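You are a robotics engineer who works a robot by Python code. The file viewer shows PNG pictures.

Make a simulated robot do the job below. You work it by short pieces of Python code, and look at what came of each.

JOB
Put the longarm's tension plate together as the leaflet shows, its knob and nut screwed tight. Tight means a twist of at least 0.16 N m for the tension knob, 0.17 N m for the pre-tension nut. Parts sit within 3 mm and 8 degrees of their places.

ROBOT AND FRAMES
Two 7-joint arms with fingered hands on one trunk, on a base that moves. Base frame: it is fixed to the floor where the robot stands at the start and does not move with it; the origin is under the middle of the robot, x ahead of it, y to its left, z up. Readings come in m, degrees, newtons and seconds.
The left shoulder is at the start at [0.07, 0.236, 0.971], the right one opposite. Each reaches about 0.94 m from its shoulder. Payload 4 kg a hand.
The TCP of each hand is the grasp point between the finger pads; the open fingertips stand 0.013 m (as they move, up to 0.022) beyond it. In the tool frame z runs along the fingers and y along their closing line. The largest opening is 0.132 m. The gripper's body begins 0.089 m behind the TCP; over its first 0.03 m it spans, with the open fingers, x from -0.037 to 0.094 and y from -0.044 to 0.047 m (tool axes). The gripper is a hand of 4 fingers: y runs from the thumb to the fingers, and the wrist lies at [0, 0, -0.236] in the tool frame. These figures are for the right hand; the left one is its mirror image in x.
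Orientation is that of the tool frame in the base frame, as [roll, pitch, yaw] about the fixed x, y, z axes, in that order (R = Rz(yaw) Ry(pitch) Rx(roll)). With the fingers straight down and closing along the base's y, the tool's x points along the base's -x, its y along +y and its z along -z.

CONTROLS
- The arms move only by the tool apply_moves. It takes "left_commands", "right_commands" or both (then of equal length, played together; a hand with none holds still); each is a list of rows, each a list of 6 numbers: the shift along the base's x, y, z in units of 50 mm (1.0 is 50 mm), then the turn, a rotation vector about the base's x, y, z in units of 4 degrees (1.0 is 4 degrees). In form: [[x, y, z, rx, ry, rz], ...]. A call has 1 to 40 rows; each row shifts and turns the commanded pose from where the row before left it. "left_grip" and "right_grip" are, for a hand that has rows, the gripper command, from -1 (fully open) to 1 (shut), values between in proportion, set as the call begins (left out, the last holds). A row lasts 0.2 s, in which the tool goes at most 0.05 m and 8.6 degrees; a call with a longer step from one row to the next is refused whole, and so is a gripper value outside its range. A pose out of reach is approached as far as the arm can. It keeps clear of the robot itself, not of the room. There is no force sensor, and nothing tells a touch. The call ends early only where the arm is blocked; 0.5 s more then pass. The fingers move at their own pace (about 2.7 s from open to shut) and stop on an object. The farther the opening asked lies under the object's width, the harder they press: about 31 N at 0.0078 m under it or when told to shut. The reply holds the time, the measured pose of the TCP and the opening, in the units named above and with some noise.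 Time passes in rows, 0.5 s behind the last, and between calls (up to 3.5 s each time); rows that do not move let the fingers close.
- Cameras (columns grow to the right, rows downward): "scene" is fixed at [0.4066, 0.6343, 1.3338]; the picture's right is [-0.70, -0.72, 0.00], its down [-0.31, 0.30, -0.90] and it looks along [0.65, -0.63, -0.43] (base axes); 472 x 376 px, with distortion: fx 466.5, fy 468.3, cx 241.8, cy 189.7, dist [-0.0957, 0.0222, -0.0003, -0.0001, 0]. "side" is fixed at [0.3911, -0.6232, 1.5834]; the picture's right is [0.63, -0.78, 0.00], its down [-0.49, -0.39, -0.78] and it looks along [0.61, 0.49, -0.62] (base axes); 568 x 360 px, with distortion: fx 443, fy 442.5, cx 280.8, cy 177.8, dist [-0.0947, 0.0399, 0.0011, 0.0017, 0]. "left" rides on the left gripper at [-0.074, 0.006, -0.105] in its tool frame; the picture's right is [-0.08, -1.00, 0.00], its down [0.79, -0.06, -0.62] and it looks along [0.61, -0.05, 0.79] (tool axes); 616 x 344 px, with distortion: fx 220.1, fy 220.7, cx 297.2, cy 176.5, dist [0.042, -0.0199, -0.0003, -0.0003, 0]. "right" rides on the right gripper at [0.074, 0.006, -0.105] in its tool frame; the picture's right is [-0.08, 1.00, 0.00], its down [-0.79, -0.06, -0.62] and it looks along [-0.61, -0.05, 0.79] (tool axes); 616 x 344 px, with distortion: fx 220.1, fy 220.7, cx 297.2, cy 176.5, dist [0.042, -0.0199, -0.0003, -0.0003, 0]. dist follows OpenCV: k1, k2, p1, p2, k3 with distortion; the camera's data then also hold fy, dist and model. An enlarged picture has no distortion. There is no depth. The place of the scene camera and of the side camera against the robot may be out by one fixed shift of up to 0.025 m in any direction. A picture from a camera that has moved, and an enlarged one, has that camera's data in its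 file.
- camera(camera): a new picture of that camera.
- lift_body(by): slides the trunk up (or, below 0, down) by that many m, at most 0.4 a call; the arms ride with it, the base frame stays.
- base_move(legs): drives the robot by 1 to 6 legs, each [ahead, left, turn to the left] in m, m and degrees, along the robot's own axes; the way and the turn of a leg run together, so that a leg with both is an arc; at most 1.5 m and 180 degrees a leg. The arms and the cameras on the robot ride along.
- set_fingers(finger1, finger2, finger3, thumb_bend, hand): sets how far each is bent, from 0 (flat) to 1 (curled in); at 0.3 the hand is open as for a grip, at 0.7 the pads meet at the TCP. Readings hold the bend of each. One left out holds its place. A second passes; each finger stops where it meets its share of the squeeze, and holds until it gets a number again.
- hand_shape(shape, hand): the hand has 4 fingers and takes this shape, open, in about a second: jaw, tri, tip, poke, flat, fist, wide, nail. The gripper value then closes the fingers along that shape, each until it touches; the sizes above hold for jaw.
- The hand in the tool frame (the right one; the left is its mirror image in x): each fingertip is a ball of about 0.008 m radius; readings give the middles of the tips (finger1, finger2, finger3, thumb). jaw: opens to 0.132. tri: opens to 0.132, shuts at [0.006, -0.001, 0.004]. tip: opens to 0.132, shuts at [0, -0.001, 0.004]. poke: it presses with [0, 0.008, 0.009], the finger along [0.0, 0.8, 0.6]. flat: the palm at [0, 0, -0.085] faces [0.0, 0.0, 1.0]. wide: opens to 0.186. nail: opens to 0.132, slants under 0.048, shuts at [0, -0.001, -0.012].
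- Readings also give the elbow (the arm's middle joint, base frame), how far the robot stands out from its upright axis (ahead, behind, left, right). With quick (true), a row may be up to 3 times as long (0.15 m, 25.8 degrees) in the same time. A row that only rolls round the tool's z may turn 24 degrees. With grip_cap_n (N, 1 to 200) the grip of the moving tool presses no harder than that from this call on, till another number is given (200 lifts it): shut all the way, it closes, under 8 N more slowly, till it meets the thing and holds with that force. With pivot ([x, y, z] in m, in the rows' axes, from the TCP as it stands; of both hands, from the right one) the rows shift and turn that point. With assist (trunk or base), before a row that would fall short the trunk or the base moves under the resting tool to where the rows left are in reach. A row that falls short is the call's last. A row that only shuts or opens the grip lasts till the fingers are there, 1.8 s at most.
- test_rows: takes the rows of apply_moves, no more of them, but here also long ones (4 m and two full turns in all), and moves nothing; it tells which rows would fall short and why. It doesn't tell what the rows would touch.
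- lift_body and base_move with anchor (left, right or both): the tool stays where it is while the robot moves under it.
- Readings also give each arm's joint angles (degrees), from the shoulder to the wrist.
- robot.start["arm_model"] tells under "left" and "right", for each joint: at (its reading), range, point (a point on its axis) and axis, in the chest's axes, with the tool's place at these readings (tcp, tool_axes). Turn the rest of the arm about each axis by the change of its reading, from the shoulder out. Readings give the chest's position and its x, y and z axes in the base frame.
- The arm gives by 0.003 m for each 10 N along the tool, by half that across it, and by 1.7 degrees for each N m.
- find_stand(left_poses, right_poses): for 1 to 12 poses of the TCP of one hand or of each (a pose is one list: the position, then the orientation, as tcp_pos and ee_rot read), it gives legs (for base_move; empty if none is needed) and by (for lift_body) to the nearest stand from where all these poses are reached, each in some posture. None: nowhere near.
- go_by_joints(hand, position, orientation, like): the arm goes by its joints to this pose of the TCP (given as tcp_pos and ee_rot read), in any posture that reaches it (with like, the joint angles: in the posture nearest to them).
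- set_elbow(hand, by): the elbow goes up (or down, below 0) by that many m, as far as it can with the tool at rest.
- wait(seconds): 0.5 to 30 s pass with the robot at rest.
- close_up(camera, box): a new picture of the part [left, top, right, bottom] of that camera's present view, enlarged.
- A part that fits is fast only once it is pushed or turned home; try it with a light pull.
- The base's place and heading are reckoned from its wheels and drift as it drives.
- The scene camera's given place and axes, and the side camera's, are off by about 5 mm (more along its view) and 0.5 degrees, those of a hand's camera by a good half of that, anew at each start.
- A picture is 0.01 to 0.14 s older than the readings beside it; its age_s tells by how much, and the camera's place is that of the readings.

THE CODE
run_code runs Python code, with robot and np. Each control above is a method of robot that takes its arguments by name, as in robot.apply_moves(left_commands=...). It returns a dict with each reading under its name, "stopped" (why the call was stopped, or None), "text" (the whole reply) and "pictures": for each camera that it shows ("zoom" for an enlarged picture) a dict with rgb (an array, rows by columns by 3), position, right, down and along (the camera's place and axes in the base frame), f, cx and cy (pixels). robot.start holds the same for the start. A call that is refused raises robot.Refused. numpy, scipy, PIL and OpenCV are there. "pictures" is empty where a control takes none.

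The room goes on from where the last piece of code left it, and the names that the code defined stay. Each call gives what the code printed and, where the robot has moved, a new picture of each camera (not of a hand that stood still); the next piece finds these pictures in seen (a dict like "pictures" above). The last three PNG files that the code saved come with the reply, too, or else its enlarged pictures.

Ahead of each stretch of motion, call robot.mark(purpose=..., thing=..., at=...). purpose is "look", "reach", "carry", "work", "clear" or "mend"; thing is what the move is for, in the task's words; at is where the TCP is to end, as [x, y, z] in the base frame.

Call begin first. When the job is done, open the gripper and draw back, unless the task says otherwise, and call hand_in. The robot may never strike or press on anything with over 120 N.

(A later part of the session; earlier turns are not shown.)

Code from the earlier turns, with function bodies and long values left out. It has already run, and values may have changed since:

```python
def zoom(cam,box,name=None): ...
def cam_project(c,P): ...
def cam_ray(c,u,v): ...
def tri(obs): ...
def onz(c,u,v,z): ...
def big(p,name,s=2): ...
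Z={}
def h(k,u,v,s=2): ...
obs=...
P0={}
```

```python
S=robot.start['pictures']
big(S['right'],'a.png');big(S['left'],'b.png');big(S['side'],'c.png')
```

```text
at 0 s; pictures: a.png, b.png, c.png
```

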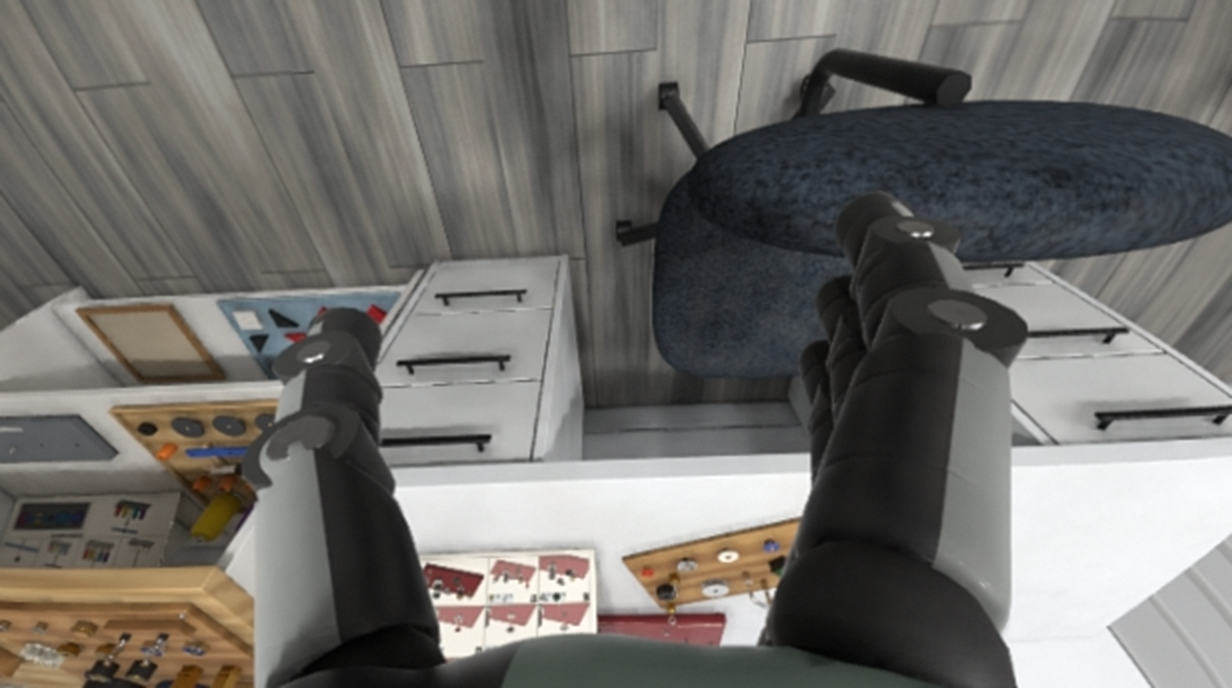

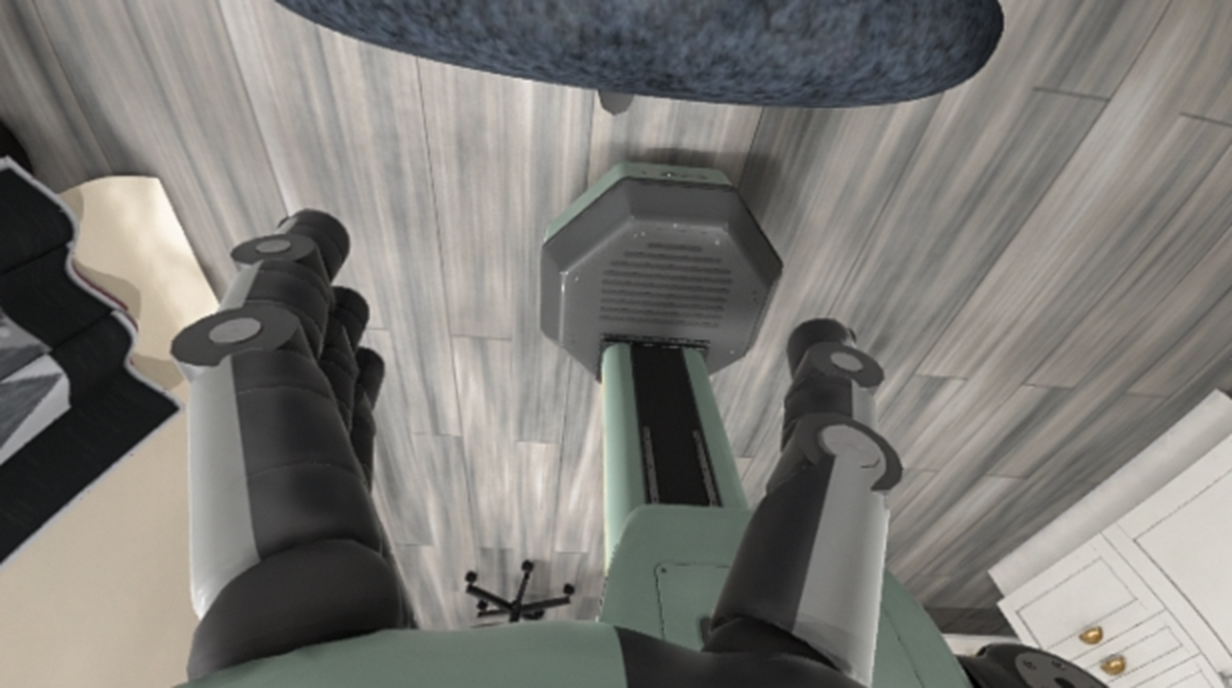

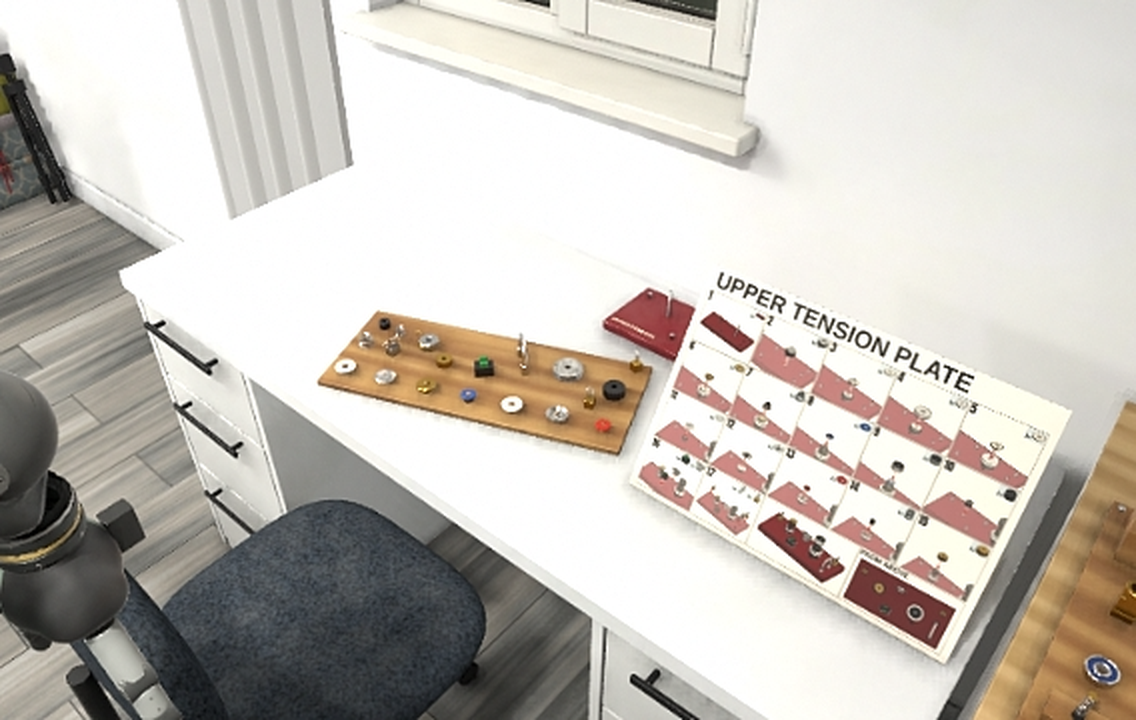

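```python
def f(c,u,v,z,s=2): return onz(S[c],(u+.5)/s-.5,(v+.5)/s-.5,z).round(3)
print('desk edge right cam',f('right',400,487,.745),f('right',800,472,.745),f('right',1200,459,.745))
print('desk edge side',f('side',120,272,.745),f('side',600,597,.745),f('side',780,715,.745))
print('desk edge scene',f('scene',433,192,.745,1),f('scene',150,365,.745,1))
print('drawers floor',f('right',568,256,0),f('right',435,262,0),f('right',1030,262,0))
print('drawers top',f('right',545,460,.71),f('right',1055,443,.71))
print('back panel',f('right',590,408,0),f('right',790,402,0))
print('chair legs',f('right',668,92,0.04),f('right',622,233,0.04),f('right',815,100,0.04),f('side',470,672,0.04))
for z in (.45,.5):print('seat',z,f('right',655,300,z),f('right',690,373,z),f('right',800,377,z),f('side',485,610,z),f('side',335,500,z),f('side',165,610,z),f('side',430,705,z))
for z in (.7,.75,.8,.85):print('back',z,f('right',690,190,z),f('right',960,100,z),f('right',960,260,z),f('right',1232,190,z),f('left',1000,20,z),f('left',620,90,z),f('left',280,0,z))
print('post top',tri([(S['right'],955/2,85/2),(S['side'],80/2,678/2),(S['left'],617/2,103/2)]))
print('base',[f('left',u,v,0.2) for u,v in [(625,165),(720,170),(780,265),(542,245),(540,330)]])
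print('leaflet',tri([(S['side'],630/2,485/2),(S['scene'],294,217)]),tri([(S['side'],715/2,262/2),(S['scene'],257,108)]),tri([(S['side'],945/2,660/2),(S['scene'],382,173)]),tri([(S['side'],1072/2,410/2),(S['scene'],352,84)]))
print('leaflet foot',onz(*h('s3',570,110),.745))
print('sill',tri([(S['side'],735/2,140/2),(S['scene'],165,86)]))
for k,(u,v,z) in dict(longb=(598,365,.763),shortb=(305,449,.763),pL=(127,472,.763),pM=(389,376,.763),pF=(487,459,.763),pR=(673,283,.763),u1=(726,315,.763),u2=(811,354,.763),c1=(28,472,.763),c2=(247,604,.763),c3=(903,355,.763),c4=(675,251,.763)).items():
    print(k,onz(*h('s4',u,v),z).round(4))
```

```text
desk edge right cam [ 0.884 -0.427  0.745] [0.894 0.106 0.745] [0.909 0.614 0.745]
desk edge side [0.906 0.799 0.745] [ 0.895 -0.273  0.745] [ 0.892 -0.504  0.745]
desk edge scene [ 0.886 -0.613  0.745] [0.914 0.354 0.745]
drawers floor [ 0.917 -0.238  0.   ] [ 0.908 -0.602  0.   ] [1.037 1.007 0.   ]
drawers top [ 0.888 -0.234  0.71 ] [0.903 0.452 0.71 ]
back panel [ 1.499 -0.227  0.   ] [1.523 0.468 0.   ]
chair legs [0.549 0.017 0.04 ] [ 0.847 -0.09   0.04 ] [0.59  0.325 0.04 ] [1.018 0.112 0.04 ]
seat 0.45 [ 0.798 -0.051  0.45 ] [0.97  0.018 0.45 ] [0.997 0.233 0.45 ] [ 0.943 -0.028  0.45 ] [0.945 0.324 0.45 ] [0.627 0.352 0.45 ] [ 0.778 -0.076  0.45 ]
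seat 0.5 [ 0.767 -0.057  0.5  ] [0.926 0.007 0.5  ] [0.951 0.206 0.5  ] [ 0.919 -0.054  0.5  ] [0.921 0.282 0.5  ] [0.617 0.309 0.5  ] [ 0.761 -0.1    0.5  ]
back 0.7 [ 0.531 -0.049  0.7  ] [0.478 0.162 0.7  ] [0.623 0.222 0.7  ] [0.568 0.45  0.7  ] [ 0.534 -0.073  0.7  ] [0.476 0.169 0.7  ] [0.507 0.389 0.7  ]
back 0.75 [ 0.514 -0.058  0.75 ] [0.468 0.127 0.75 ] [0.595 0.179 0.75 ] [0.547 0.38  0.75 ] [ 0.532 -0.037  0.75 ] [0.483 0.172 0.75 ] [0.509 0.362 0.75 ]
back 0.8 [ 0.497 -0.068  0.8  ] [0.458 0.092 0.8  ] [0.567 0.137 0.8  ] [0.525 0.309 0.8  ] [ 0.531 -0.     0.8  ] [0.489 0.175 0.8  ] [0.512 0.335 0.8  ]
back 0.85 [ 0.481 -0.077  0.85 ] [0.447 0.057 0.85 ] [0.539 0.094 0.85 ] [0.504 0.239 0.85 ] [0.529 0.036 0.85 ] [0.496 0.178 0.85 ] [0.514 0.307 0.85 ]
post top (array([0.46623165, 0.1673536 , 0.66830969]), [np.float64(0.009673289664810734), np.float64(0.008593597715523833), np.float64(0.00325694541411363)])
base [array([0.294, 0.116, 0.2  ]), array([ 0.298, -0.062,  0.2  ]), array([ 0.117, -0.239,  0.2  ]), array([0.124, 0.269, 0.2  ]), array([-0.092,  0.273,  0.2  ])]
leaflet (array([ 1.06457637, -0.19718978,  0.74654972]), [np.float64(0.006421246188923048), np.float64(0.006421246188922958)]) (array([ 1.21135779, -0.20055008,  1.00811358]), [np.float64(0.00033547758373803327), np.float64(0.0003354775837378506)]) (array([ 1.0580274 , -0.61565073,  0.74925718]), [np.float64(0.0017954825170112528), np.float64(0.0017954825170110977)]) (array([ 1.20378958, -0.61861291,  1.00711409]), [np.float64(0.0006473758590207466), np.float64(0.000647375859020842)])
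leaflet foot [ 1.26072927 -0.20416903  0.745     ]
sill (array([ 1.44852638, -0.0861877 ,  1.04648767]), [np.float64(0.0020955553710783736), np.float64(0.0020955553710785488)])
longb [ 1.3777 -0.1589  0.763 ]
shortb [ 1.3934 -0.0494  0.763 ]
pL [1.4191e+00 1.2000e-03 7.6300e-01]
pM [ 1.4194 -0.1032  0.763 ]
pF [ 1.347  -0.0868  0.763 ]
pR [ 1.4124 -0.2224  0.763 ]
u1 [ 1.3787 -0.2173  0.763 ]
u2 [ 1.3345 -0.2162  0.763 ]
c1 [1.441  0.0237 0.763 ]
c2 [1.3192 0.0267 0.763 ]
c3 [ 1.3123 -0.2379  0.763 ]
c4 [ 1.4336 -0.2418  0.763 ]
at 0 s; pictures: none, as the robot has not moved
```

```python
Z['base']=zoom('left',[255,70,405,200]);big(Z['base'],'a.png')
Z['ch']=zoom('right',[200,20,440,200]);big(Z['ch'],'b.png')
Z['sill']=zoom('scene',[100,40,300,220]);big(Z['sill'],'c.png')
```

```text
at 0 s; pictures: a.png, b.png, c.png
```

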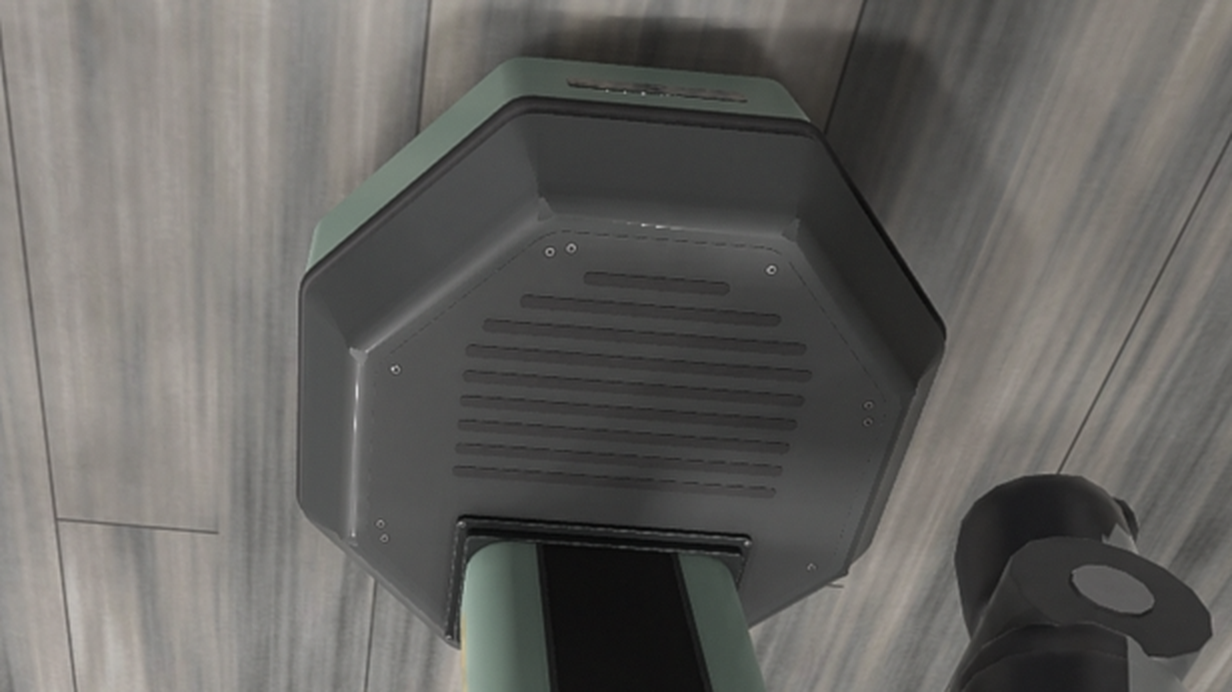

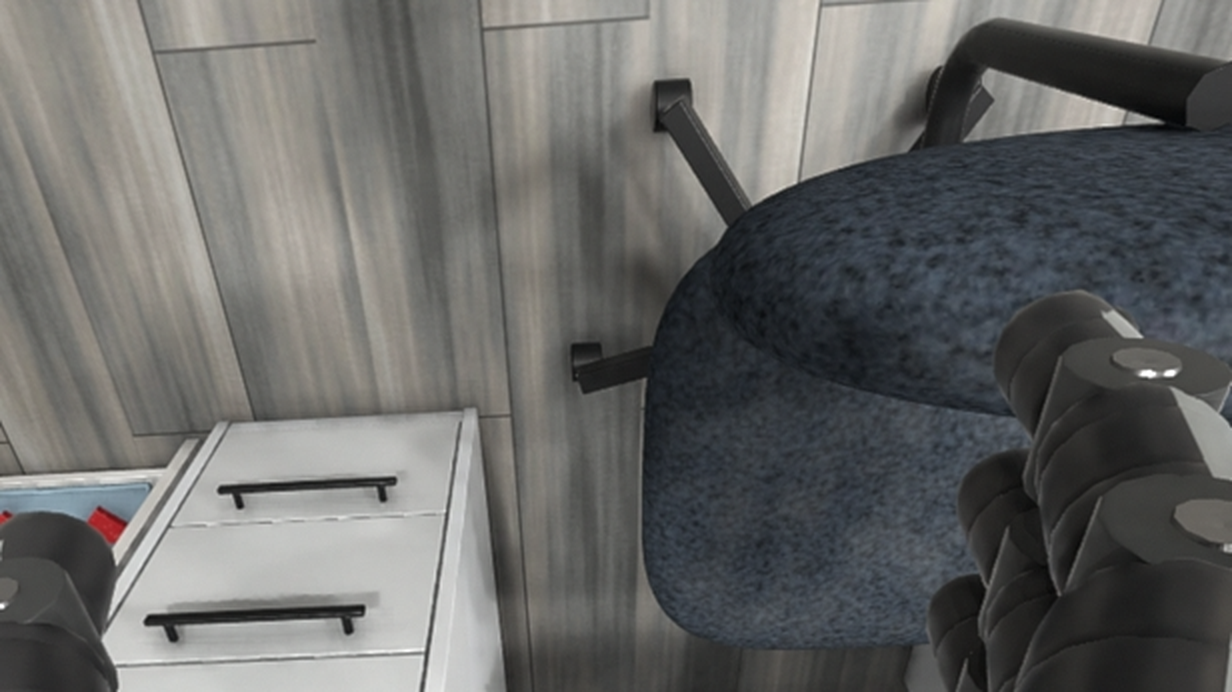

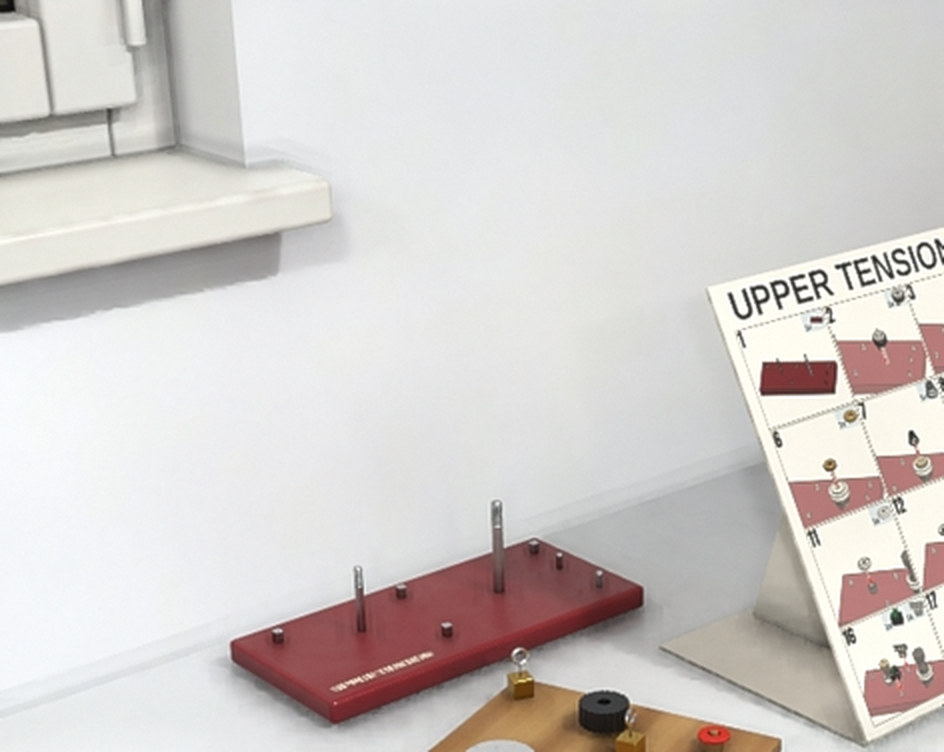

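```python
for z in (.05,.1,.15,.18,.2): print(z,[onz(*h('base',u,v),z).round(3)[:2] for u,v in [(520,97),(810,120),(946,335),(300,285),(298,505)]])
for z in (.2,.25,.3): print(z,[onz(*h('base',u,v),z).round(3)[:2] for u,v in [(462,520),(750,540),(545,205),(795,228)]])
print('casters',[onz(*h('ch',u,v),z).round(3) for u,v,z in [(655,80,.03),(655,130,.03),(572,345,.03),(582,392,.07),(650,330,.45),(645,500,.45),(660,600,.45),(712,270,.72)]])
print('drawer',[onz(*h('ch',u,v),z).round(3) for u,v,z in [(475,410,0),(220,423,0),(190,440,0),(150,472,0)]])
Z['r1']=zoom('right',[290,245,400,335]);big(Z['r1'],'a.png')
Z['sill2']=zoom('side',[320,40,420,110]);big(Z['sill2'],'b.png')
Z['r2']=zoom('right',[0,130,240,344]);big(Z['r2'],'c.png')
```

```text
0.05 [array([0.228, 0.102]), array([ 0.229, -0.143]), array([ 0.044, -0.324]), array([0.047, 0.283]), array([-0.2  ,  0.284])]
0.1 [array([0.243, 0.106]), array([ 0.243, -0.126]), array([ 0.068, -0.299]), array([0.07 , 0.278]), array([-0.164,  0.279])]
0.15 [array([0.258, 0.111]), array([ 0.258, -0.11 ]), array([ 0.091, -0.273]), array([0.094, 0.274]), array([-0.128,  0.274])]
0.18 [array([0.266, 0.113]), array([ 0.267, -0.1  ]), array([ 0.105, -0.258]), array([0.108, 0.271]), array([-0.107,  0.272])]
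0.2 [array([0.272, 0.115]), array([ 0.273, -0.093]), array([ 0.115, -0.248]), array([0.118, 0.269]), array([-0.093,  0.27 ])]
0.2 [array([-0.098,  0.123]), array([-0.1 , -0.14]), array([0.196, 0.087]), array([ 0.193, -0.104])]
0.25 [array([-0.062,  0.127]), array([-0.064, -0.121]), array([0.215, 0.093]), array([ 0.212, -0.087])]
0.3 [array([-0.026,  0.131]), array([-0.027, -0.102]), array([0.234, 0.099]), array([ 0.231, -0.07 ])]
casters [array([0.533, 0.001, 0.03 ]), array([0.581, 0.002, 0.03 ]), array([ 0.82 , -0.102,  0.03 ]), array([ 0.867, -0.093,  0.07 ]), array([ 0.647, -0.05 ,  0.45 ]), array([ 0.801, -0.053,  0.45 ]), array([ 0.915, -0.038,  0.45 ]), array([ 0.518, -0.054,  0.72 ])]
drawer [array([ 0.914, -0.24 ,  0.   ]), array([ 0.906, -0.599,  0.   ]), array([ 0.929, -0.65 ,  0.   ]), array([ 0.975, -0.724,  0.   ])]
at 0 s; pictures: a.png, b.png, c.png
```

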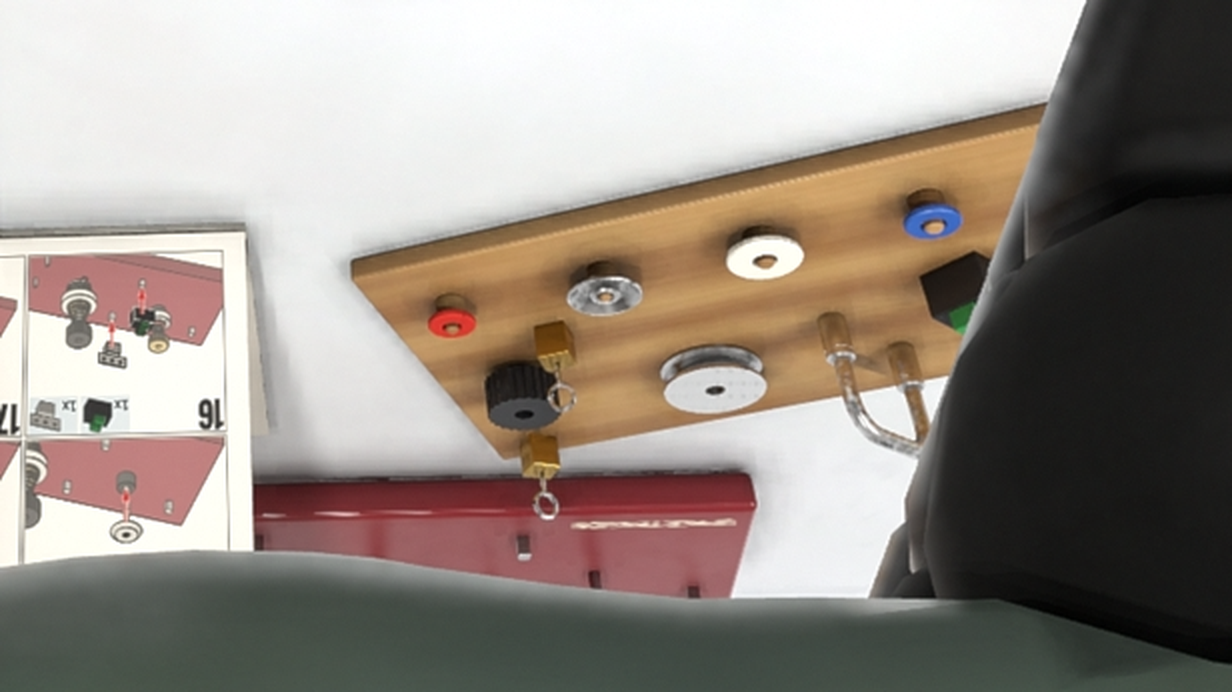

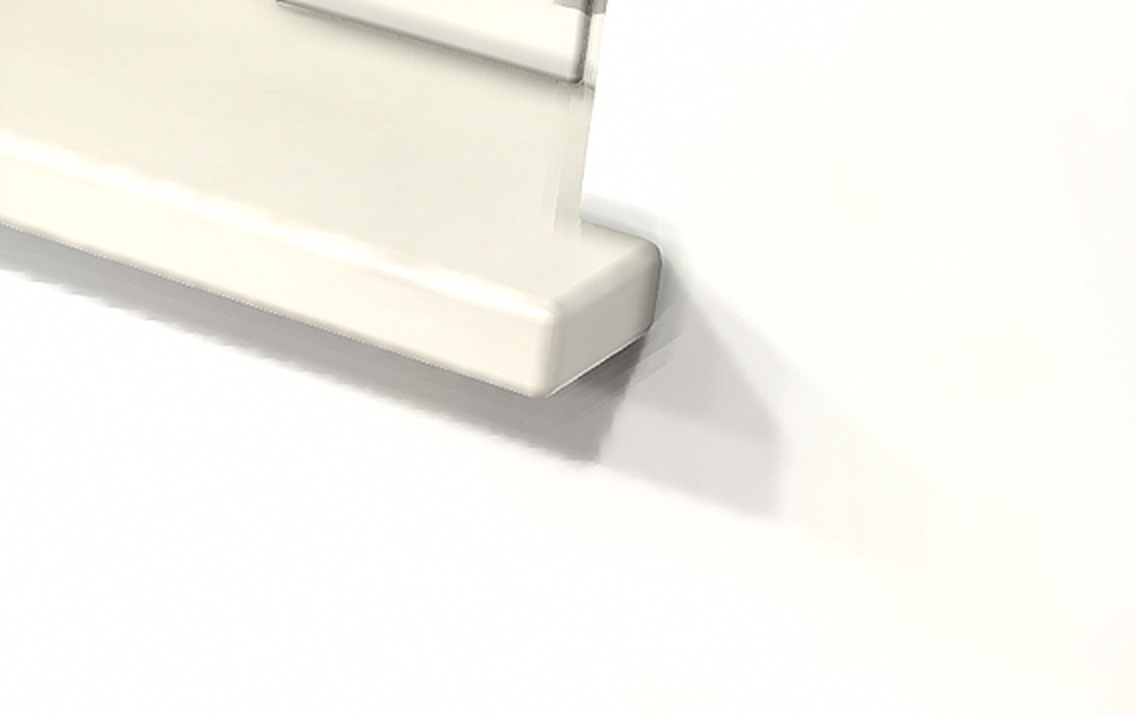

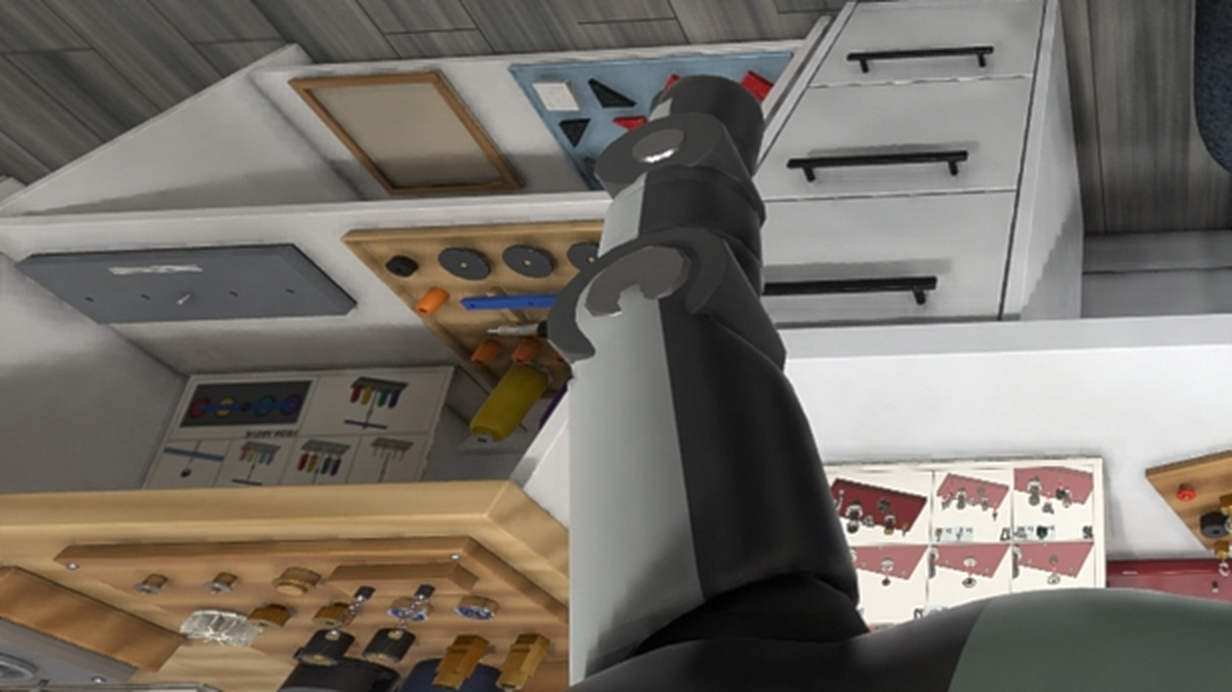

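```python
from scipy.spatial.transform import Rotation as Rot
from scipy.optimize import least_squares
np.set_printoptions(suppress=True,linewidth=160)
for k,uv in dict(red=(452,328),cup=(605,297),white2=(765,262),blue=(934,228),knob=(524,414),wheel=(715,390),eye1=(546,506),eye2=(562,398),pegF=(523,556),c3=(353,275),pl=(755,506)).items():
    if len(obs[k])==2: obs[k].append(h('r1',*uv))
obs['sillb']=[h('sill',331,220),h('sill2',540,397)]
obs['sillt']=[h('sill',330,181),h('sill2',552,308)]
obs['leafTL']=[h('sill',706,287),(S['side'],714/2,262/2)]
def camname(c):
    for k in ('scene','side','right','left'):
        if np.linalg.norm(c['position']-S[k]['position'])<0.003: return k
def adj(c,d):
    R=Rot.from_rotvec(d[3:]).as_matrix();c2=dict(c);c2['position']=c['position']+d[:3]
    for k in('right','down','along'):c2[k]=R@c[k]
    return c2
keys=list(obs)
def unpack(x):
    sh=x[:3];return {'scene':x[3:9]+np.r_[sh,0,0,0],'side':x[9:15]+np.r_[sh,0,0,0],'right':x[15:21]},x[21:].reshape(-1,3)
flat=['white1','brass','blue','white2','red']
def res(x):
    D,P=unpack(x);r=[x[:3]/.012,x[3:6]/.005,x[6:9]/np.radians(.35),x[9:12]/.005,x[12:15]/np.radians(.35),x[15:18]/.002,x[18:21]/np.radians(.25)]
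    for k,p in zip(keys,P):
        for c,u,v in obs[k]:
            sg=.0005 if k[0] not in 'l' and k[:4]!='sill' and k not in('pl','c1','c2','c3','hook','sens') else .002
            o,d=cam_ray(adj(c,D[camname(c)]),u,v);r.append(np.cross(d,p-o)/sg)
    zs=np.array([P[keys.index(k)][2] for k in flat]);r.append((zs-zs.mean())/.0004)
    return np.concatenate(r)
x0=np.r_[np.zeros(21),np.concatenate([tri(obs[k])[0] for k in keys])]
sol=least_squares(res,x0,x_scale=.01);D0,P=unpack(sol.x);print(sol.cost,{k:np.r_[v[:3]*1e3,np.degrees(v[3:])].round(2) for k,v in D0.items()})
P0=dict(zip(keys,P))
for k in keys:print(k,P0[k].round(4))
zp=P0['pl'][2]
PL={}
for k,(u,v) in dict(longb=(598,364),shortb=(305,448),pL=(127,472),pM=(389,376),pF=(487,459),pR=(673,283),u1=(726,315),u2=(811,354),c1=(28,472),c2=(247,604),c3=(903,355),c4=(675,251)).items():
    c,a,b=h('s4',u,v);PL[k]=onz(adj(c,D0['scene']),a,b,zp);print(k,PL[k].round(4))
```

```text
9.31187185620229 {'scene': array([ 2.1 , 17.09, -7.87, -0.34,  0.11,  0.12]), 'side': array([ 8.82, 17.06, -9.7 ,  0.21, -0.27, -0.12]), 'right': array([-0.14, -0.44,  0.22, -0.13, -0.04, -0.18])}
spacer [1.0991 0.3105 0.7624]
nut [1.09   0.1697 0.7637]
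check [1.1074 0.2191 0.7645]
hook [1.116  0.2499 0.7611]
white1 [0.9875 0.2733 0.7628]
dome [1.0103 0.2115 0.7628]
brass [1.033  0.1495 0.7629]
blue [1.0556 0.0876 0.7629]
white2 [1.0778 0.0257 0.7628]
cup [ 1.1005 -0.0363  0.7629]
red [ 1.123  -0.098   0.7627]
knob [ 1.1894 -0.0681  0.769 ]
wheel [1.1906 0.016  0.7611]
eye1 [ 1.2578 -0.0584  0.7795]
eye2 [ 1.1508 -0.0544  0.7793]
pegF [ 1.342  -0.0656  0.7701]
cone [1.0512 0.2998 0.7681]
spring [1.1    0.2755 0.7648]
g1 [1.0798 0.2501 0.7764]
g2 [1.044 0.25  0.777]
u1 [1.1766 0.0966 0.7674]
u2 [1.1492 0.0625 0.7669]
sens [1.1121 0.11   0.7758]
c1 [1.1224 0.3545 0.75  ]
c2 [0.9466 0.2913 0.749 ]
c3 [ 1.1035 -0.1382  0.7491]
pl [1.3167 0.0455 0.7598]
sillb [ 1.4589 -0.0745  1.0221]
sillt [ 1.4583 -0.0749  1.0486]
leafTL [ 1.2201 -0.1837  1.0051]
longb [ 1.3776 -0.141   0.7598]
shortb [ 1.3919 -0.031   0.7598]
pL [1.4162 0.0203 0.7598]
pM [ 1.4178 -0.0843  0.7598]
pF [ 1.3457 -0.0682  0.7598]
pR [ 1.4123 -0.2041  0.7598]
u1 [ 1.3788 -0.1992  0.7598]
u2 [ 1.3348 -0.1983  0.7598]
c1 [1.4376 0.043  0.7598]
c2 [1.3168 0.0454 0.7598]
c3 [ 1.313  -0.2202  0.7598]
c4 [ 1.4336 -0.2236  0.7598]
at 0 s; pictures: none, as the robot has not moved
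```

```python
print([onz(*h('base',u,v),.27).round(3) for u,v in [(460,520),(447,645),(750,540)]])
AM=robot.start['arm_model']
def fk(q,arm='left',allp=False):
    m=AM[arm];T=np.eye(4);pts=[]
    for i in range(7):
        p=np.array(m['point'][i]);a=np.array(m['axis'][i]);a=a/np.linalg.norm(a)
        pts.append(T[:3,:3]@p+T[:3,3])
        R=Rot.from_rotvec(a*np.radians(q[i]-m['at'][i])).as_matrix()
        Ti=np.eye(4);Ti[:3,:3]=R;Ti[:3,3]=p-R@p;T=T@Ti
    pos=T[:3,:3]@np.array(m['tcp'])+T[:3,3];R=T[:3,:3]@np.array(m['tool_axes']).T
    return (pos,R,np.array(pts)) if allp else (pos,R)
for e in (2,10,20,30,40,50,60,80,106):
    q=np.array(AM['left']['at']);q[3]=e;p,R,pts=fk(q,allp=True);print(e,np.linalg.norm(pts[5]-pts[1]).round(4))
print(np.linalg.norm(pts[3]-pts[1]),np.linalg.norm(pts[5]-pts[3]))
def size(k,px,P):
    c=Z[k];return px/2*np.dot(P-c['position']-D0[camname(c)][:3],c['along'])/c['f']*1e3
for n,k,px in [('spacer','s1',88),('spring','s1',62),('cone','s1',118),('cone','s1',76),('check','s1',138),('nut','s1',109),('white1','s1',152),('dome','d1',128),('brass','s2',134),('blue','s2',101),('white2','s2',131),('cup','s3',131),('red','s3',83),('knob','s3',130),('wheel','s3',184),('u1','s2',51),('u1','s2',30),('sens','s2',82),('sens','d1',112)]:
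    print(n,round(size(k,px,P0[n]),1))
print('holes',[ (n,round(size(k,px,P0[n]),1)) for n,k,px in [('spacer','s1',34),('check','s1',42),('nut','s1',30),('white1','s1',46),('dome','s1',30),('brass','s2',42),('blue','s2',42),('red','s3',30),('knob','s3',35),('wheel','s3',35)]])
print('studs',size('s4',24,PL['longb']),size('s4',19,PL['shortb']),size('s4',24,PL['pF']))
def ztop(k,u,v,base):
    c,a,b=h(k,u,v);o,d=cam_ray(adj(c,D0[camname(c)]),a,b);t=np.dot(base[:2]-o[:2],d[:2])/np.dot(d[:2],d[:2]);return o+t*d
print(ztop('s4',592,171,PL['longb'])-PL['longb'],ztop('s4',594,222,PL['longb'])-PL['longb'],ztop('s4',297,310,PL['shortb'])-PL['shortb'],ztop('s4',299,355,PL['shortb'])-PL['shortb'],ztop('s4',487,436,PL['pF'])-PL['pF'],ztop('s4',811,322,PL['u2'])-PL['u2'])
```

```text
[array([-0.047,  0.13 ,  0.27 ]), array([-0.186,  0.13 ,  0.27 ]), array([-0.049, -0.113,  0.27 ])]
2 0.6419
10 0.6439
20 0.6422
30 0.6357
40 0.6244
50 0.6086
60 0.5882
80 0.5347
106 0.4424
0.34877068397444183 0.30073874043760973
spacer 18.7
spring 13.5
cone 24.3
cone 15.6
check 31.2
nut 25.2
white1 30.5
dome 31.3
brass 27.7
blue 22.0
white2 30.1
cup 30.1
red 20.0
knob 31.9
wheel 43.3
u1 11.9
u1 7.0
sens 18.2
sens 27.5
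holes [('spacer', np.float64(7.2)), ('check', np.float64(9.5)), ('nut', np.float64(6.9)), ('white1', np.float64(9.2)), ('dome', np.float64(6.4)), ('brass', np.float64(8.7)), ('blue', np.float64(9.2)), ('red', np.float64(7.2)), ('knob', np.float64(8.6)), ('wheel', np.float64(8.2))]
studs 8.025269243759686 6.075884536814021 7.636205988308393
[0.00002073 0.00002535 0.06930548] [-0.0000707  -0.00008644  0.05128251] [-0.00017056 -0.00024564  0.04812066] [-0.00000714 -0.00001029  0.03260934] [-0.00019366 -0.00025204  0.00808471] [-0.00004367 -0.00004759  0.01176043]
at 0 s; pictures: none, as the robot has not moved
```

```python
def Rz(a): return Rot.from_euler('z',a,degrees=True).as_matrix()
def Rdown(yaw,tilt=0,tdir=0):
    # yaw = direction of the tool's -x in the base frame; tilt: the fingers lean toward the direction tdir
    R=Rz(yaw)@np.diag([-1.,1,-1])
    ax=Rz(tdir)@np.array([0,-1.,0])
    return Rot.from_rotvec(ax*np.radians(tilt)).as_matrix()@R
lo,hi=np.array(AM['left']['range']).T
def ik(p,R,q0,w=1e-4):
    def r(q):
        a,B=fk(q);return np.r_[(a-p)*10,Rot.from_matrix(B@R.T).as_rotvec(),(q-q0)*w*0.1]
    s=least_squares(r,np.clip(q0,lo+.1,hi-.1),bounds=(lo,hi),max_nfev=60);return s.x,np.linalg.norm(r(s.x)[:6])
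rng=np.random.default_rng(0)
def stand_test(bx,by,th,cz,p,R,n=6):
    C=Rz(th);o=np.array([bx,by,cz]);out=[]
    for i in range(n):
        q0=np.array(AM['left']['at']) if i==0 else rng.uniform(lo,hi)
        q,e=ik(C.T@(p-o),C.T@R,q0)
        if e<.003:
            pts=fk(q,allp=True)[2]@C.T+o;out.append((q.round(),pts[3].round(2)))
    return out
for st in [(0.56,-0.34,-30,1.05),(0.56,-0.34,-45,1.05)]:
    for n,p in dict(short=[1.392,-.031,.80],pR=[1.412,-.204,.775],spacer=[1.1,.31,.76],red=[1.123,-.098,.765]).items():
        print(st,n)
        for o in stand_test(*st,np.array(p),Rdown(0)):print('   ',o)
print(tri([h('ch',219,490),(S['scene'],395,337)]),tri([h('ch',397,481),(S['scene'],360,365)]))
print(tri([h('ch',146,621),(S['scene'],410,275)]),tri([h('ch',365,610),(S['scene'],370,305)]))
```

```text
(0.56, -0.34, -30, 1.05) short
    (array([111.,  39., 147.,  35.,  48.,  65., -62.]), array([ 1.07, -0.09,  1.12]))
    (array([111.,  39., 147.,  35.,  48.,  65., -62.]), array([ 1.07, -0.09,  1.12]))
(0.56, -0.34, -30, 1.05) pR
    (array([ 83.,  22.,   3.,   6.,  55., -90.,  44.]), array([ 1.08, -0.22,  1.04]))
(0.56, -0.34, -30, 1.05) spacer
    (array([  12.,  117.,  -70.,   68.,  -42.,   44., -172.]), array([0.88, 0.12, 1.18]))
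    (array([ -26.,  123.,  -81.,   71.,   27.,   47., -125.]), array([0.96, 0.06, 1.2 ]))
    (array([ 29., 112., -69.,  61., -64.,  34., 172.]), array([0.87, 0.14, 1.14]))
    (array([113.,  61.,  91.,  54.,  80.,  21., -87.]), array([1.01, 0.04, 1.11]))
(0.56, -0.34, -30, 1.05) red
    (array([137.,   6., 130., 121.,  31.,  21., -91.]), array([ 0.98, -0.24,  1.29]))
    (array([ -17.,  141.,  -24.,  122.,  -28.,   22., -109.]), array([ 0.94, -0.02,  1.29]))
(0.56, -0.34, -45, 1.05) short
    (array([  68.,   65.,   41.,   13.,  -81., -110.,  146.]), array([ 1.09, -0.08,  1.02]))
    (array([  68.,   65.,   41.,   13.,  -81., -110.,  146.]), array([ 1.09, -0.08,  1.02]))
(0.56, -0.34, -45, 1.05) pR
    (array([ 108.,   53., -142.,   32.,  -79.,   37., -157.]), array([ 1.12, -0.19,  1.1 ]))
    (array([113.,  36., 129.,  48.,  59.,  48., -46.]), array([ 1.11, -0.24,  1.14]))
    (array([-54., 142., -31.,  61.,  10.,  56., -84.]), array([ 1.1 , -0.22,  1.18]))
    (array([ -52.,  137.,  -16.,   60.,  -19.,   56., -106.]), array([ 1.1 , -0.2 ,  1.18]))
(0.56, -0.34, -45, 1.05) spacer
    (array([  37.,  123., -110.,   63.,  -32.,   50., -172.]), array([0.92, 0.07, 1.18]))
    (array([  31.,  123., -112.,   65.,  -18.,   52., -162.]), array([0.93, 0.06, 1.19]))
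    (array([  48.,  122., -105.,   57.,  -53.,   44.,  172.]), array([0.9 , 0.09, 1.15]))
(0.56, -0.34, -45, 1.05) red
    (array([  70.,  117.,  -73.,  122.,  -84.,    7., -128.]), array([0.92, 0.09, 1.1 ]))
    (array([  65.,  118.,  -71.,  123.,  -81.,    8., -128.]), array([0.91, 0.09, 1.12]))
(array([ 0.87348178, -0.51742487,  0.25485477]), [np.float64(0.003030212455798642), np.float64(0.003030212455798615)]) (array([ 0.8705354 , -0.30861166,  0.27951326]), [np.float64(0.008979867918411018), np.float64(0.008979867918411122)])
(array([ 0.86134437, -0.5080279 ,  0.51013449]), [np.float64(0.005106448583340292), np.float64(0.005106448583340448)]) (array([ 0.87439197, -0.31232321,  0.50116649]), [np.float64(0.00766329601957109), np.float64(0.007663296019571049)])
at 0 s; pictures: none, as the robot has not moved
```

```python
import time
def fk_fast(q):
    m=_M;R=np.eye(3);t=np.zeros(3);pts=np.zeros((7,3));ax=np.zeros((7,3))
    for i in range(7):
        p=m['P'][i];a=m['A'][i];pts[i]=R@p+t;ax[i]=R@a
        th=np.radians(q[i]-m['at'][i]);Ri=np.eye(3)+np.sin(th)*m['K'][i]+(1-np.cos(th))*m['K2'][i]
        t=t+R@(p-Ri@p);R=R@Ri
    return R@m['tcp']+t,R@m['Rt'],pts,ax
m=AM['left'];A=np.array(m['axis']);A/=np.linalg.norm(A,axis=1)[:,None]
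K=np.array([[[0,-a[2],a[1]],[a[2],0,-a[0]],[-a[1],a[0],0]] for a in A])
_M=dict(P=np.array(m['point']),A=A,K=K,K2=K@K,at=np.array(m['at']),tcp=np.array(m['tcp']),Rt=np.array(m['tool_axes']).T)
def ik5(p,z,q0,it=40):
    # position + tool axis only
    q=q0.copy()
    for i in range(it):
        a,B,pts,ax=fk_fast(q);e=np.r_[p-a,np.cross(B[:,2],z)*.3]
        if np.linalg.norm(e)<2e-4:return q,True,pts
        Jv=np.cross(ax,a-pts).T;Jw=np.cross(B[:,2],np.cross(ax,B[:,2])).T*.3
        J=np.r_[Jv,Jw][:,:6];dq=J.T@np.linalg.solve(J@J.T+1e-4*np.eye(6),e);dq=np.degrees(dq);s=min(1,25/abs(dq).max())
        q[:6]=np.clip(q[:6]+dq*s,lo[:6],hi[:6])
    return q,False,pts
def fam(bx,by,th,cz,p,z=(0,0,-1),n=40):
    C=Rz(th);o=np.array([bx,by,cz]);out=[]
    for i in range(n):
        q0=np.array([rng.uniform(-60,160),rng.uniform(30,140),rng.uniform(-140,-20),60,rng.uniform(-70,50),50,0.])
        q,ok,pts=ik5(C.T@(np.array(p)-o),C.T@np.array(z,float),q0)
        if ok and q[2]<0 and q[5]>0: out.append((np.minimum(q-lo,hi-q)[:6].min(),q.round(),(pts@C.T+o)[3].round(2)))
    return sorted(out,key=lambda t:-t[0])
t=time.time()
for st in [(0.565,-0.34,-45,1.05),(0.565,-0.34,-60,1.05),(0.565,-0.34,-70,1.05),(0.565,-0.34,-60,1.12)]:
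    print(st)
    for n,p in dict(short=[1.392,-.031,.80],long=[1.378,-.141,.80],pR=[1.412,-.204,.775],pL=[1.416,.02,.775],spacer=[1.1,.31,.76],white1=[.9875,.273,.765],red=[1.123,-.098,.765]).items():
        o=fam(*st,p,n=25);print('  ',n,len(o),o[0] if o else None)
print(time.time()-t)
```

```text
(0.565, -0.34, -45, 1.05)
   short 10 (np.float64(25.523125475609604), array([-39., 121., -19.,  52., -47.,  55.,   0.]), array([ 1.09, -0.1 ,  1.17]))
   long 10 (np.float64(21.601827285888234), array([-36., 125.,  -9.,  66., -52.,  45.,   0.]), array([ 1.08, -0.12,  1.19]))
   pR 7 (np.float64(12.861820161374965), array([-51., 134., -10.,  60., -31.,  53.,   0.]), array([ 1.1 , -0.19,  1.18]))
   pL 12 (np.float64(13.787713786202858), array([-52., 119., -30.,  41.,  -9.,  66.,   0.]), array([ 1.1 , -0.1 ,  1.13]))
   spacer 17 (np.float64(26.623364291224703), array([  18.,  120., -120.,   67.,   14.,   52.,    0.]), array([0.96, 0.04, 1.19]))
   white1 21 (np.float64(18.41776019843391), array([   9.,  129., -128.,   90.,   26.,   38.,    0.]), array([0.95, 0.02, 1.24]))
   red 15 (np.float64(18.84447801617165), array([ 41., 125., -61., 125., -64.,  13.,   0.]), array([0.92, 0.07, 1.19]))
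(0.565, -0.34, -60, 1.05)
   short 19 (np.float64(32.961523868947566), array([ -0., 114., -62.,  53., -47.,  54.,   0.]), array([ 1.09, -0.13,  1.17]))
   long 15 (np.float64(26.73411816392428), array([ -1., 120., -51.,  71., -48.,  44.,   0.]), array([ 1.08, -0.14,  1.2 ]))
   pR 16 (np.float64(29.018744327056275), array([-21., 115., -27.,  61., -55.,  43.,   0.]), array([ 1.12, -0.18,  1.16]))
   pL 23 (np.float64(38.30957880270442), array([-13., 108., -78.,  40.,   2.,  67.,   0.]), array([ 1.11, -0.13,  1.12]))
   spacer 6 (np.float64(10.50751929274864), array([  72.,  126., -136.,   29.,  -61.,   57.,    0.]), array([0.96, 0.03, 1.09]))
   white1 2 (np.float64(2.033023464895763), array([  46.,  145., -142.,   78.,  -10.,   46.,    0.]), array([0.88, 0.01, 1.22]))
   red 20 (np.float64(4.618269940906259), array([ 73., 142., -84., 123., -79.,   9.,   0.]), array([0.89, 0.05, 1.13]))
(0.565, -0.34, -70, 1.05)
   short 24 (np.float64(32.573206878648875), array([ 26., 114., -93.,  47., -47.,  58.,   0.]), array([ 1.1 , -0.16,  1.15]))
   long 19 (np.float64(26.43841764946336), array([ 26., 121., -76.,  67., -56.,  42.,   0.]), array([ 1.08, -0.16,  1.19]))
   pR 18 (np.float64(31.175580239011822), array([  6., 116., -64.,  63., -46.,  46.,   0.]), array([ 1.11, -0.21,  1.18]))
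   pL 23 (np.float64(21.598159275357943), array([  37.,  105., -125.,   29.,  -10.,   72.,    0.]), array([ 1.11, -0.16,  1.09]))
   spacer 0 None
   white1 0 None
   red 11 (np.float64(14.499641047163664), array([ -39.,  133., -110.,  122.,   55.,   16.,    0.]), array([ 1.11, -0.35,  1.22]))
(0.565, -0.34, -60, 1.12)
   short 19 (np.float64(35.335978234579486), array([ -9., 112., -69.,  58., -19.,  53.,   0.]), array([ 1.1 , -0.14,  1.22]))
   long 15 (np.float64(33.0419598415951), array([ -4., 114., -51.,  71., -42.,  39.,   0.]), array([ 1.1 , -0.14,  1.24]))
   pR 16 (np.float64(35.31891976441696), array([-31., 110., -21.,  60., -48.,  40.,   0.]), array([ 1.13, -0.18,  1.2 ]))
   pL 23 (np.float64(33.11303100967541), array([-24., 100., -67.,  35.,   3.,  64.,   0.]), array([ 1.11, -0.13,  1.14]))
   spacer 4 (np.float64(1.041248111119927), array([  78.,  127., -146.,   35.,  -45.,   54.,    0.]), array([0.96, 0.03, 1.13]))
   white1 6 (np.float64(2.6231369820919213), array([  58.,  144., -142.,   75.,  -21.,   40.,    0.]), array([0.87, 0.04, 1.24]))
   red 17 (np.float64(11.528907424899927), array([  4., 135., -90., 124.,  -4.,  12.,   0.]), array([ 1.02, -0.13,  1.35]))
3.4334230422973633
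at 0 s; pictures: none, as the robot has not moved
```

```python
LAST={}
def upd(r,show=True):
    global LAST
    LAST=r
    if show:
        for k in ('stopped','time','left_tcp_pos','left_ee_rot','left_width','left_fingertips','left_joint angles','left_elbow','robot x, y, heading','chest position'):
            if k in r and r[k] is not None: print(k,':',np.array(r[k]).tolist() if k!='stopped' else r[k])
    return r
def leg_to(x,y,th,cur):
    d=Rz(-cur[2])[:2,:2]@np.array([x-cur[0],y-cur[1]]);t=np.radians(th-cur[2])
    if abs(t)<1e-3:return [float(d[0]),float(d[1]),float(th-cur[2])]
    V=np.array([[np.sin(t),-(1-np.cos(t))],[1-np.cos(t),np.sin(t)]])/t
    a=np.linalg.solve(V,d);return [float(a[0]),float(a[1]),float(th-cur[2])]
robot.mark(purpose='reach',thing='check spring',at=[1.107,0.219,0.93])
r=upd(robot.lift_body(by=0.11),False)
leg=leg_to(0.20,-0.335,-47,r['robot x, y, heading']);print(leg)
r=robot.base_move(legs=[leg]);upd(r,False);print(r['text'])
```

```text
[0.3288000330913336, -0.23107578725667335, -46.9]
time: 5.0
left_tcp_pos: [0.6612, -0.5305, 1.0689]
left_ee_rot: [180.0, -0.1, 134.2]
left_width: 0.1318
left_shape: jaw
left_bend: [0.3, 0.3, 0.3, 0.3]
left_fingertips: [[-0.0228, 0.0738, 0.0057], [0.0, 0.0733, 0.0055], [0.0225, 0.0735, 0.0043], [0.0002, -0.0757, 0.0039]]
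left_joint angles: [152.5, 30.4, -120.6, 106.3, -83.6, 50.9, -116.1]
left_elbow: [0.6523, -0.2319, 1.3505]
right_tcp_pos: [0.4474, -0.7632, 1.1122]
right_ee_rot: [-180.0, -0.1, 134.2]
right_width: 0.1318
right_shape: jaw
right_bend: [0.3, 0.3, 0.3, 0.3]
right_fingertips: [[0.0229, 0.0742, 0.0056], [0.0003, 0.0742, 0.0059], [-0.0229, 0.0743, 0.005], [0.0003, -0.0753, 0.0038]]
right_joint angles: [154.8, 18.1, -123.1, 93.9, -83.8, 59.1, 60.1]
right_elbow: [0.1454, -0.7245, 1.3808]
trunk travel left (down, up): [-0.56, 0.38]
robot x, y, heading: [0.2148, -0.337, -45.7]
stands out: [0.549, 0.288, 0.466, 0.396]
chest position: [0.2172, -0.3407, 1.0799]
chest axes: [[0.6974, -0.7167, -0.0028], [0.7167, 0.6974, -0.0003], [0.0022, -0.0018, 1.0]]
at 5 s; pictures: scene, right, left, side
```

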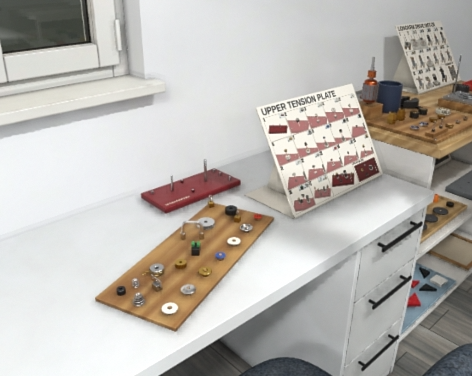

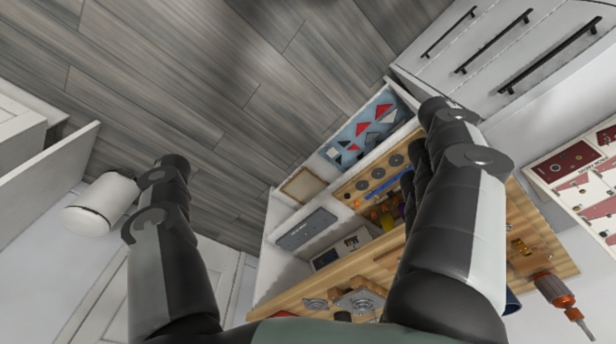

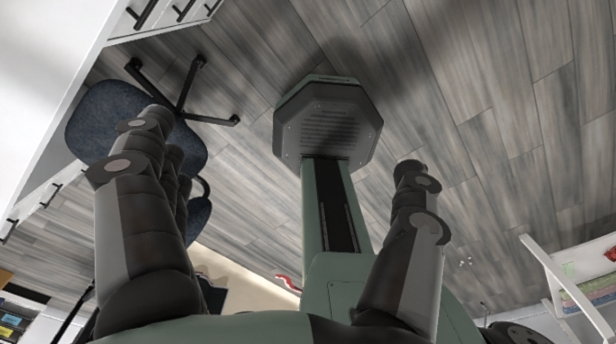

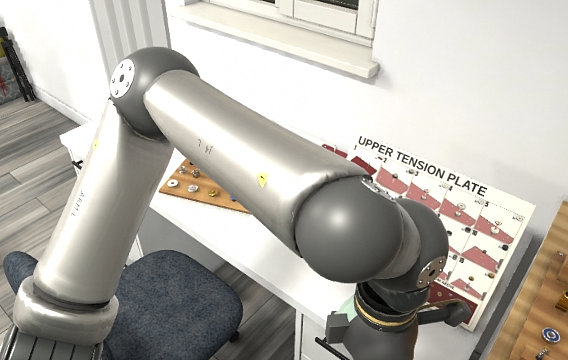

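```python
Z['g']=zoom('left',[90,0,400,175]);big(Z['g'],'a.png')
Z['g2']=zoom('right',[370,0,616,138]);big(Z['g2'],'b.png')
```

```text
at 5 s; pictures: a.png, b.png
```

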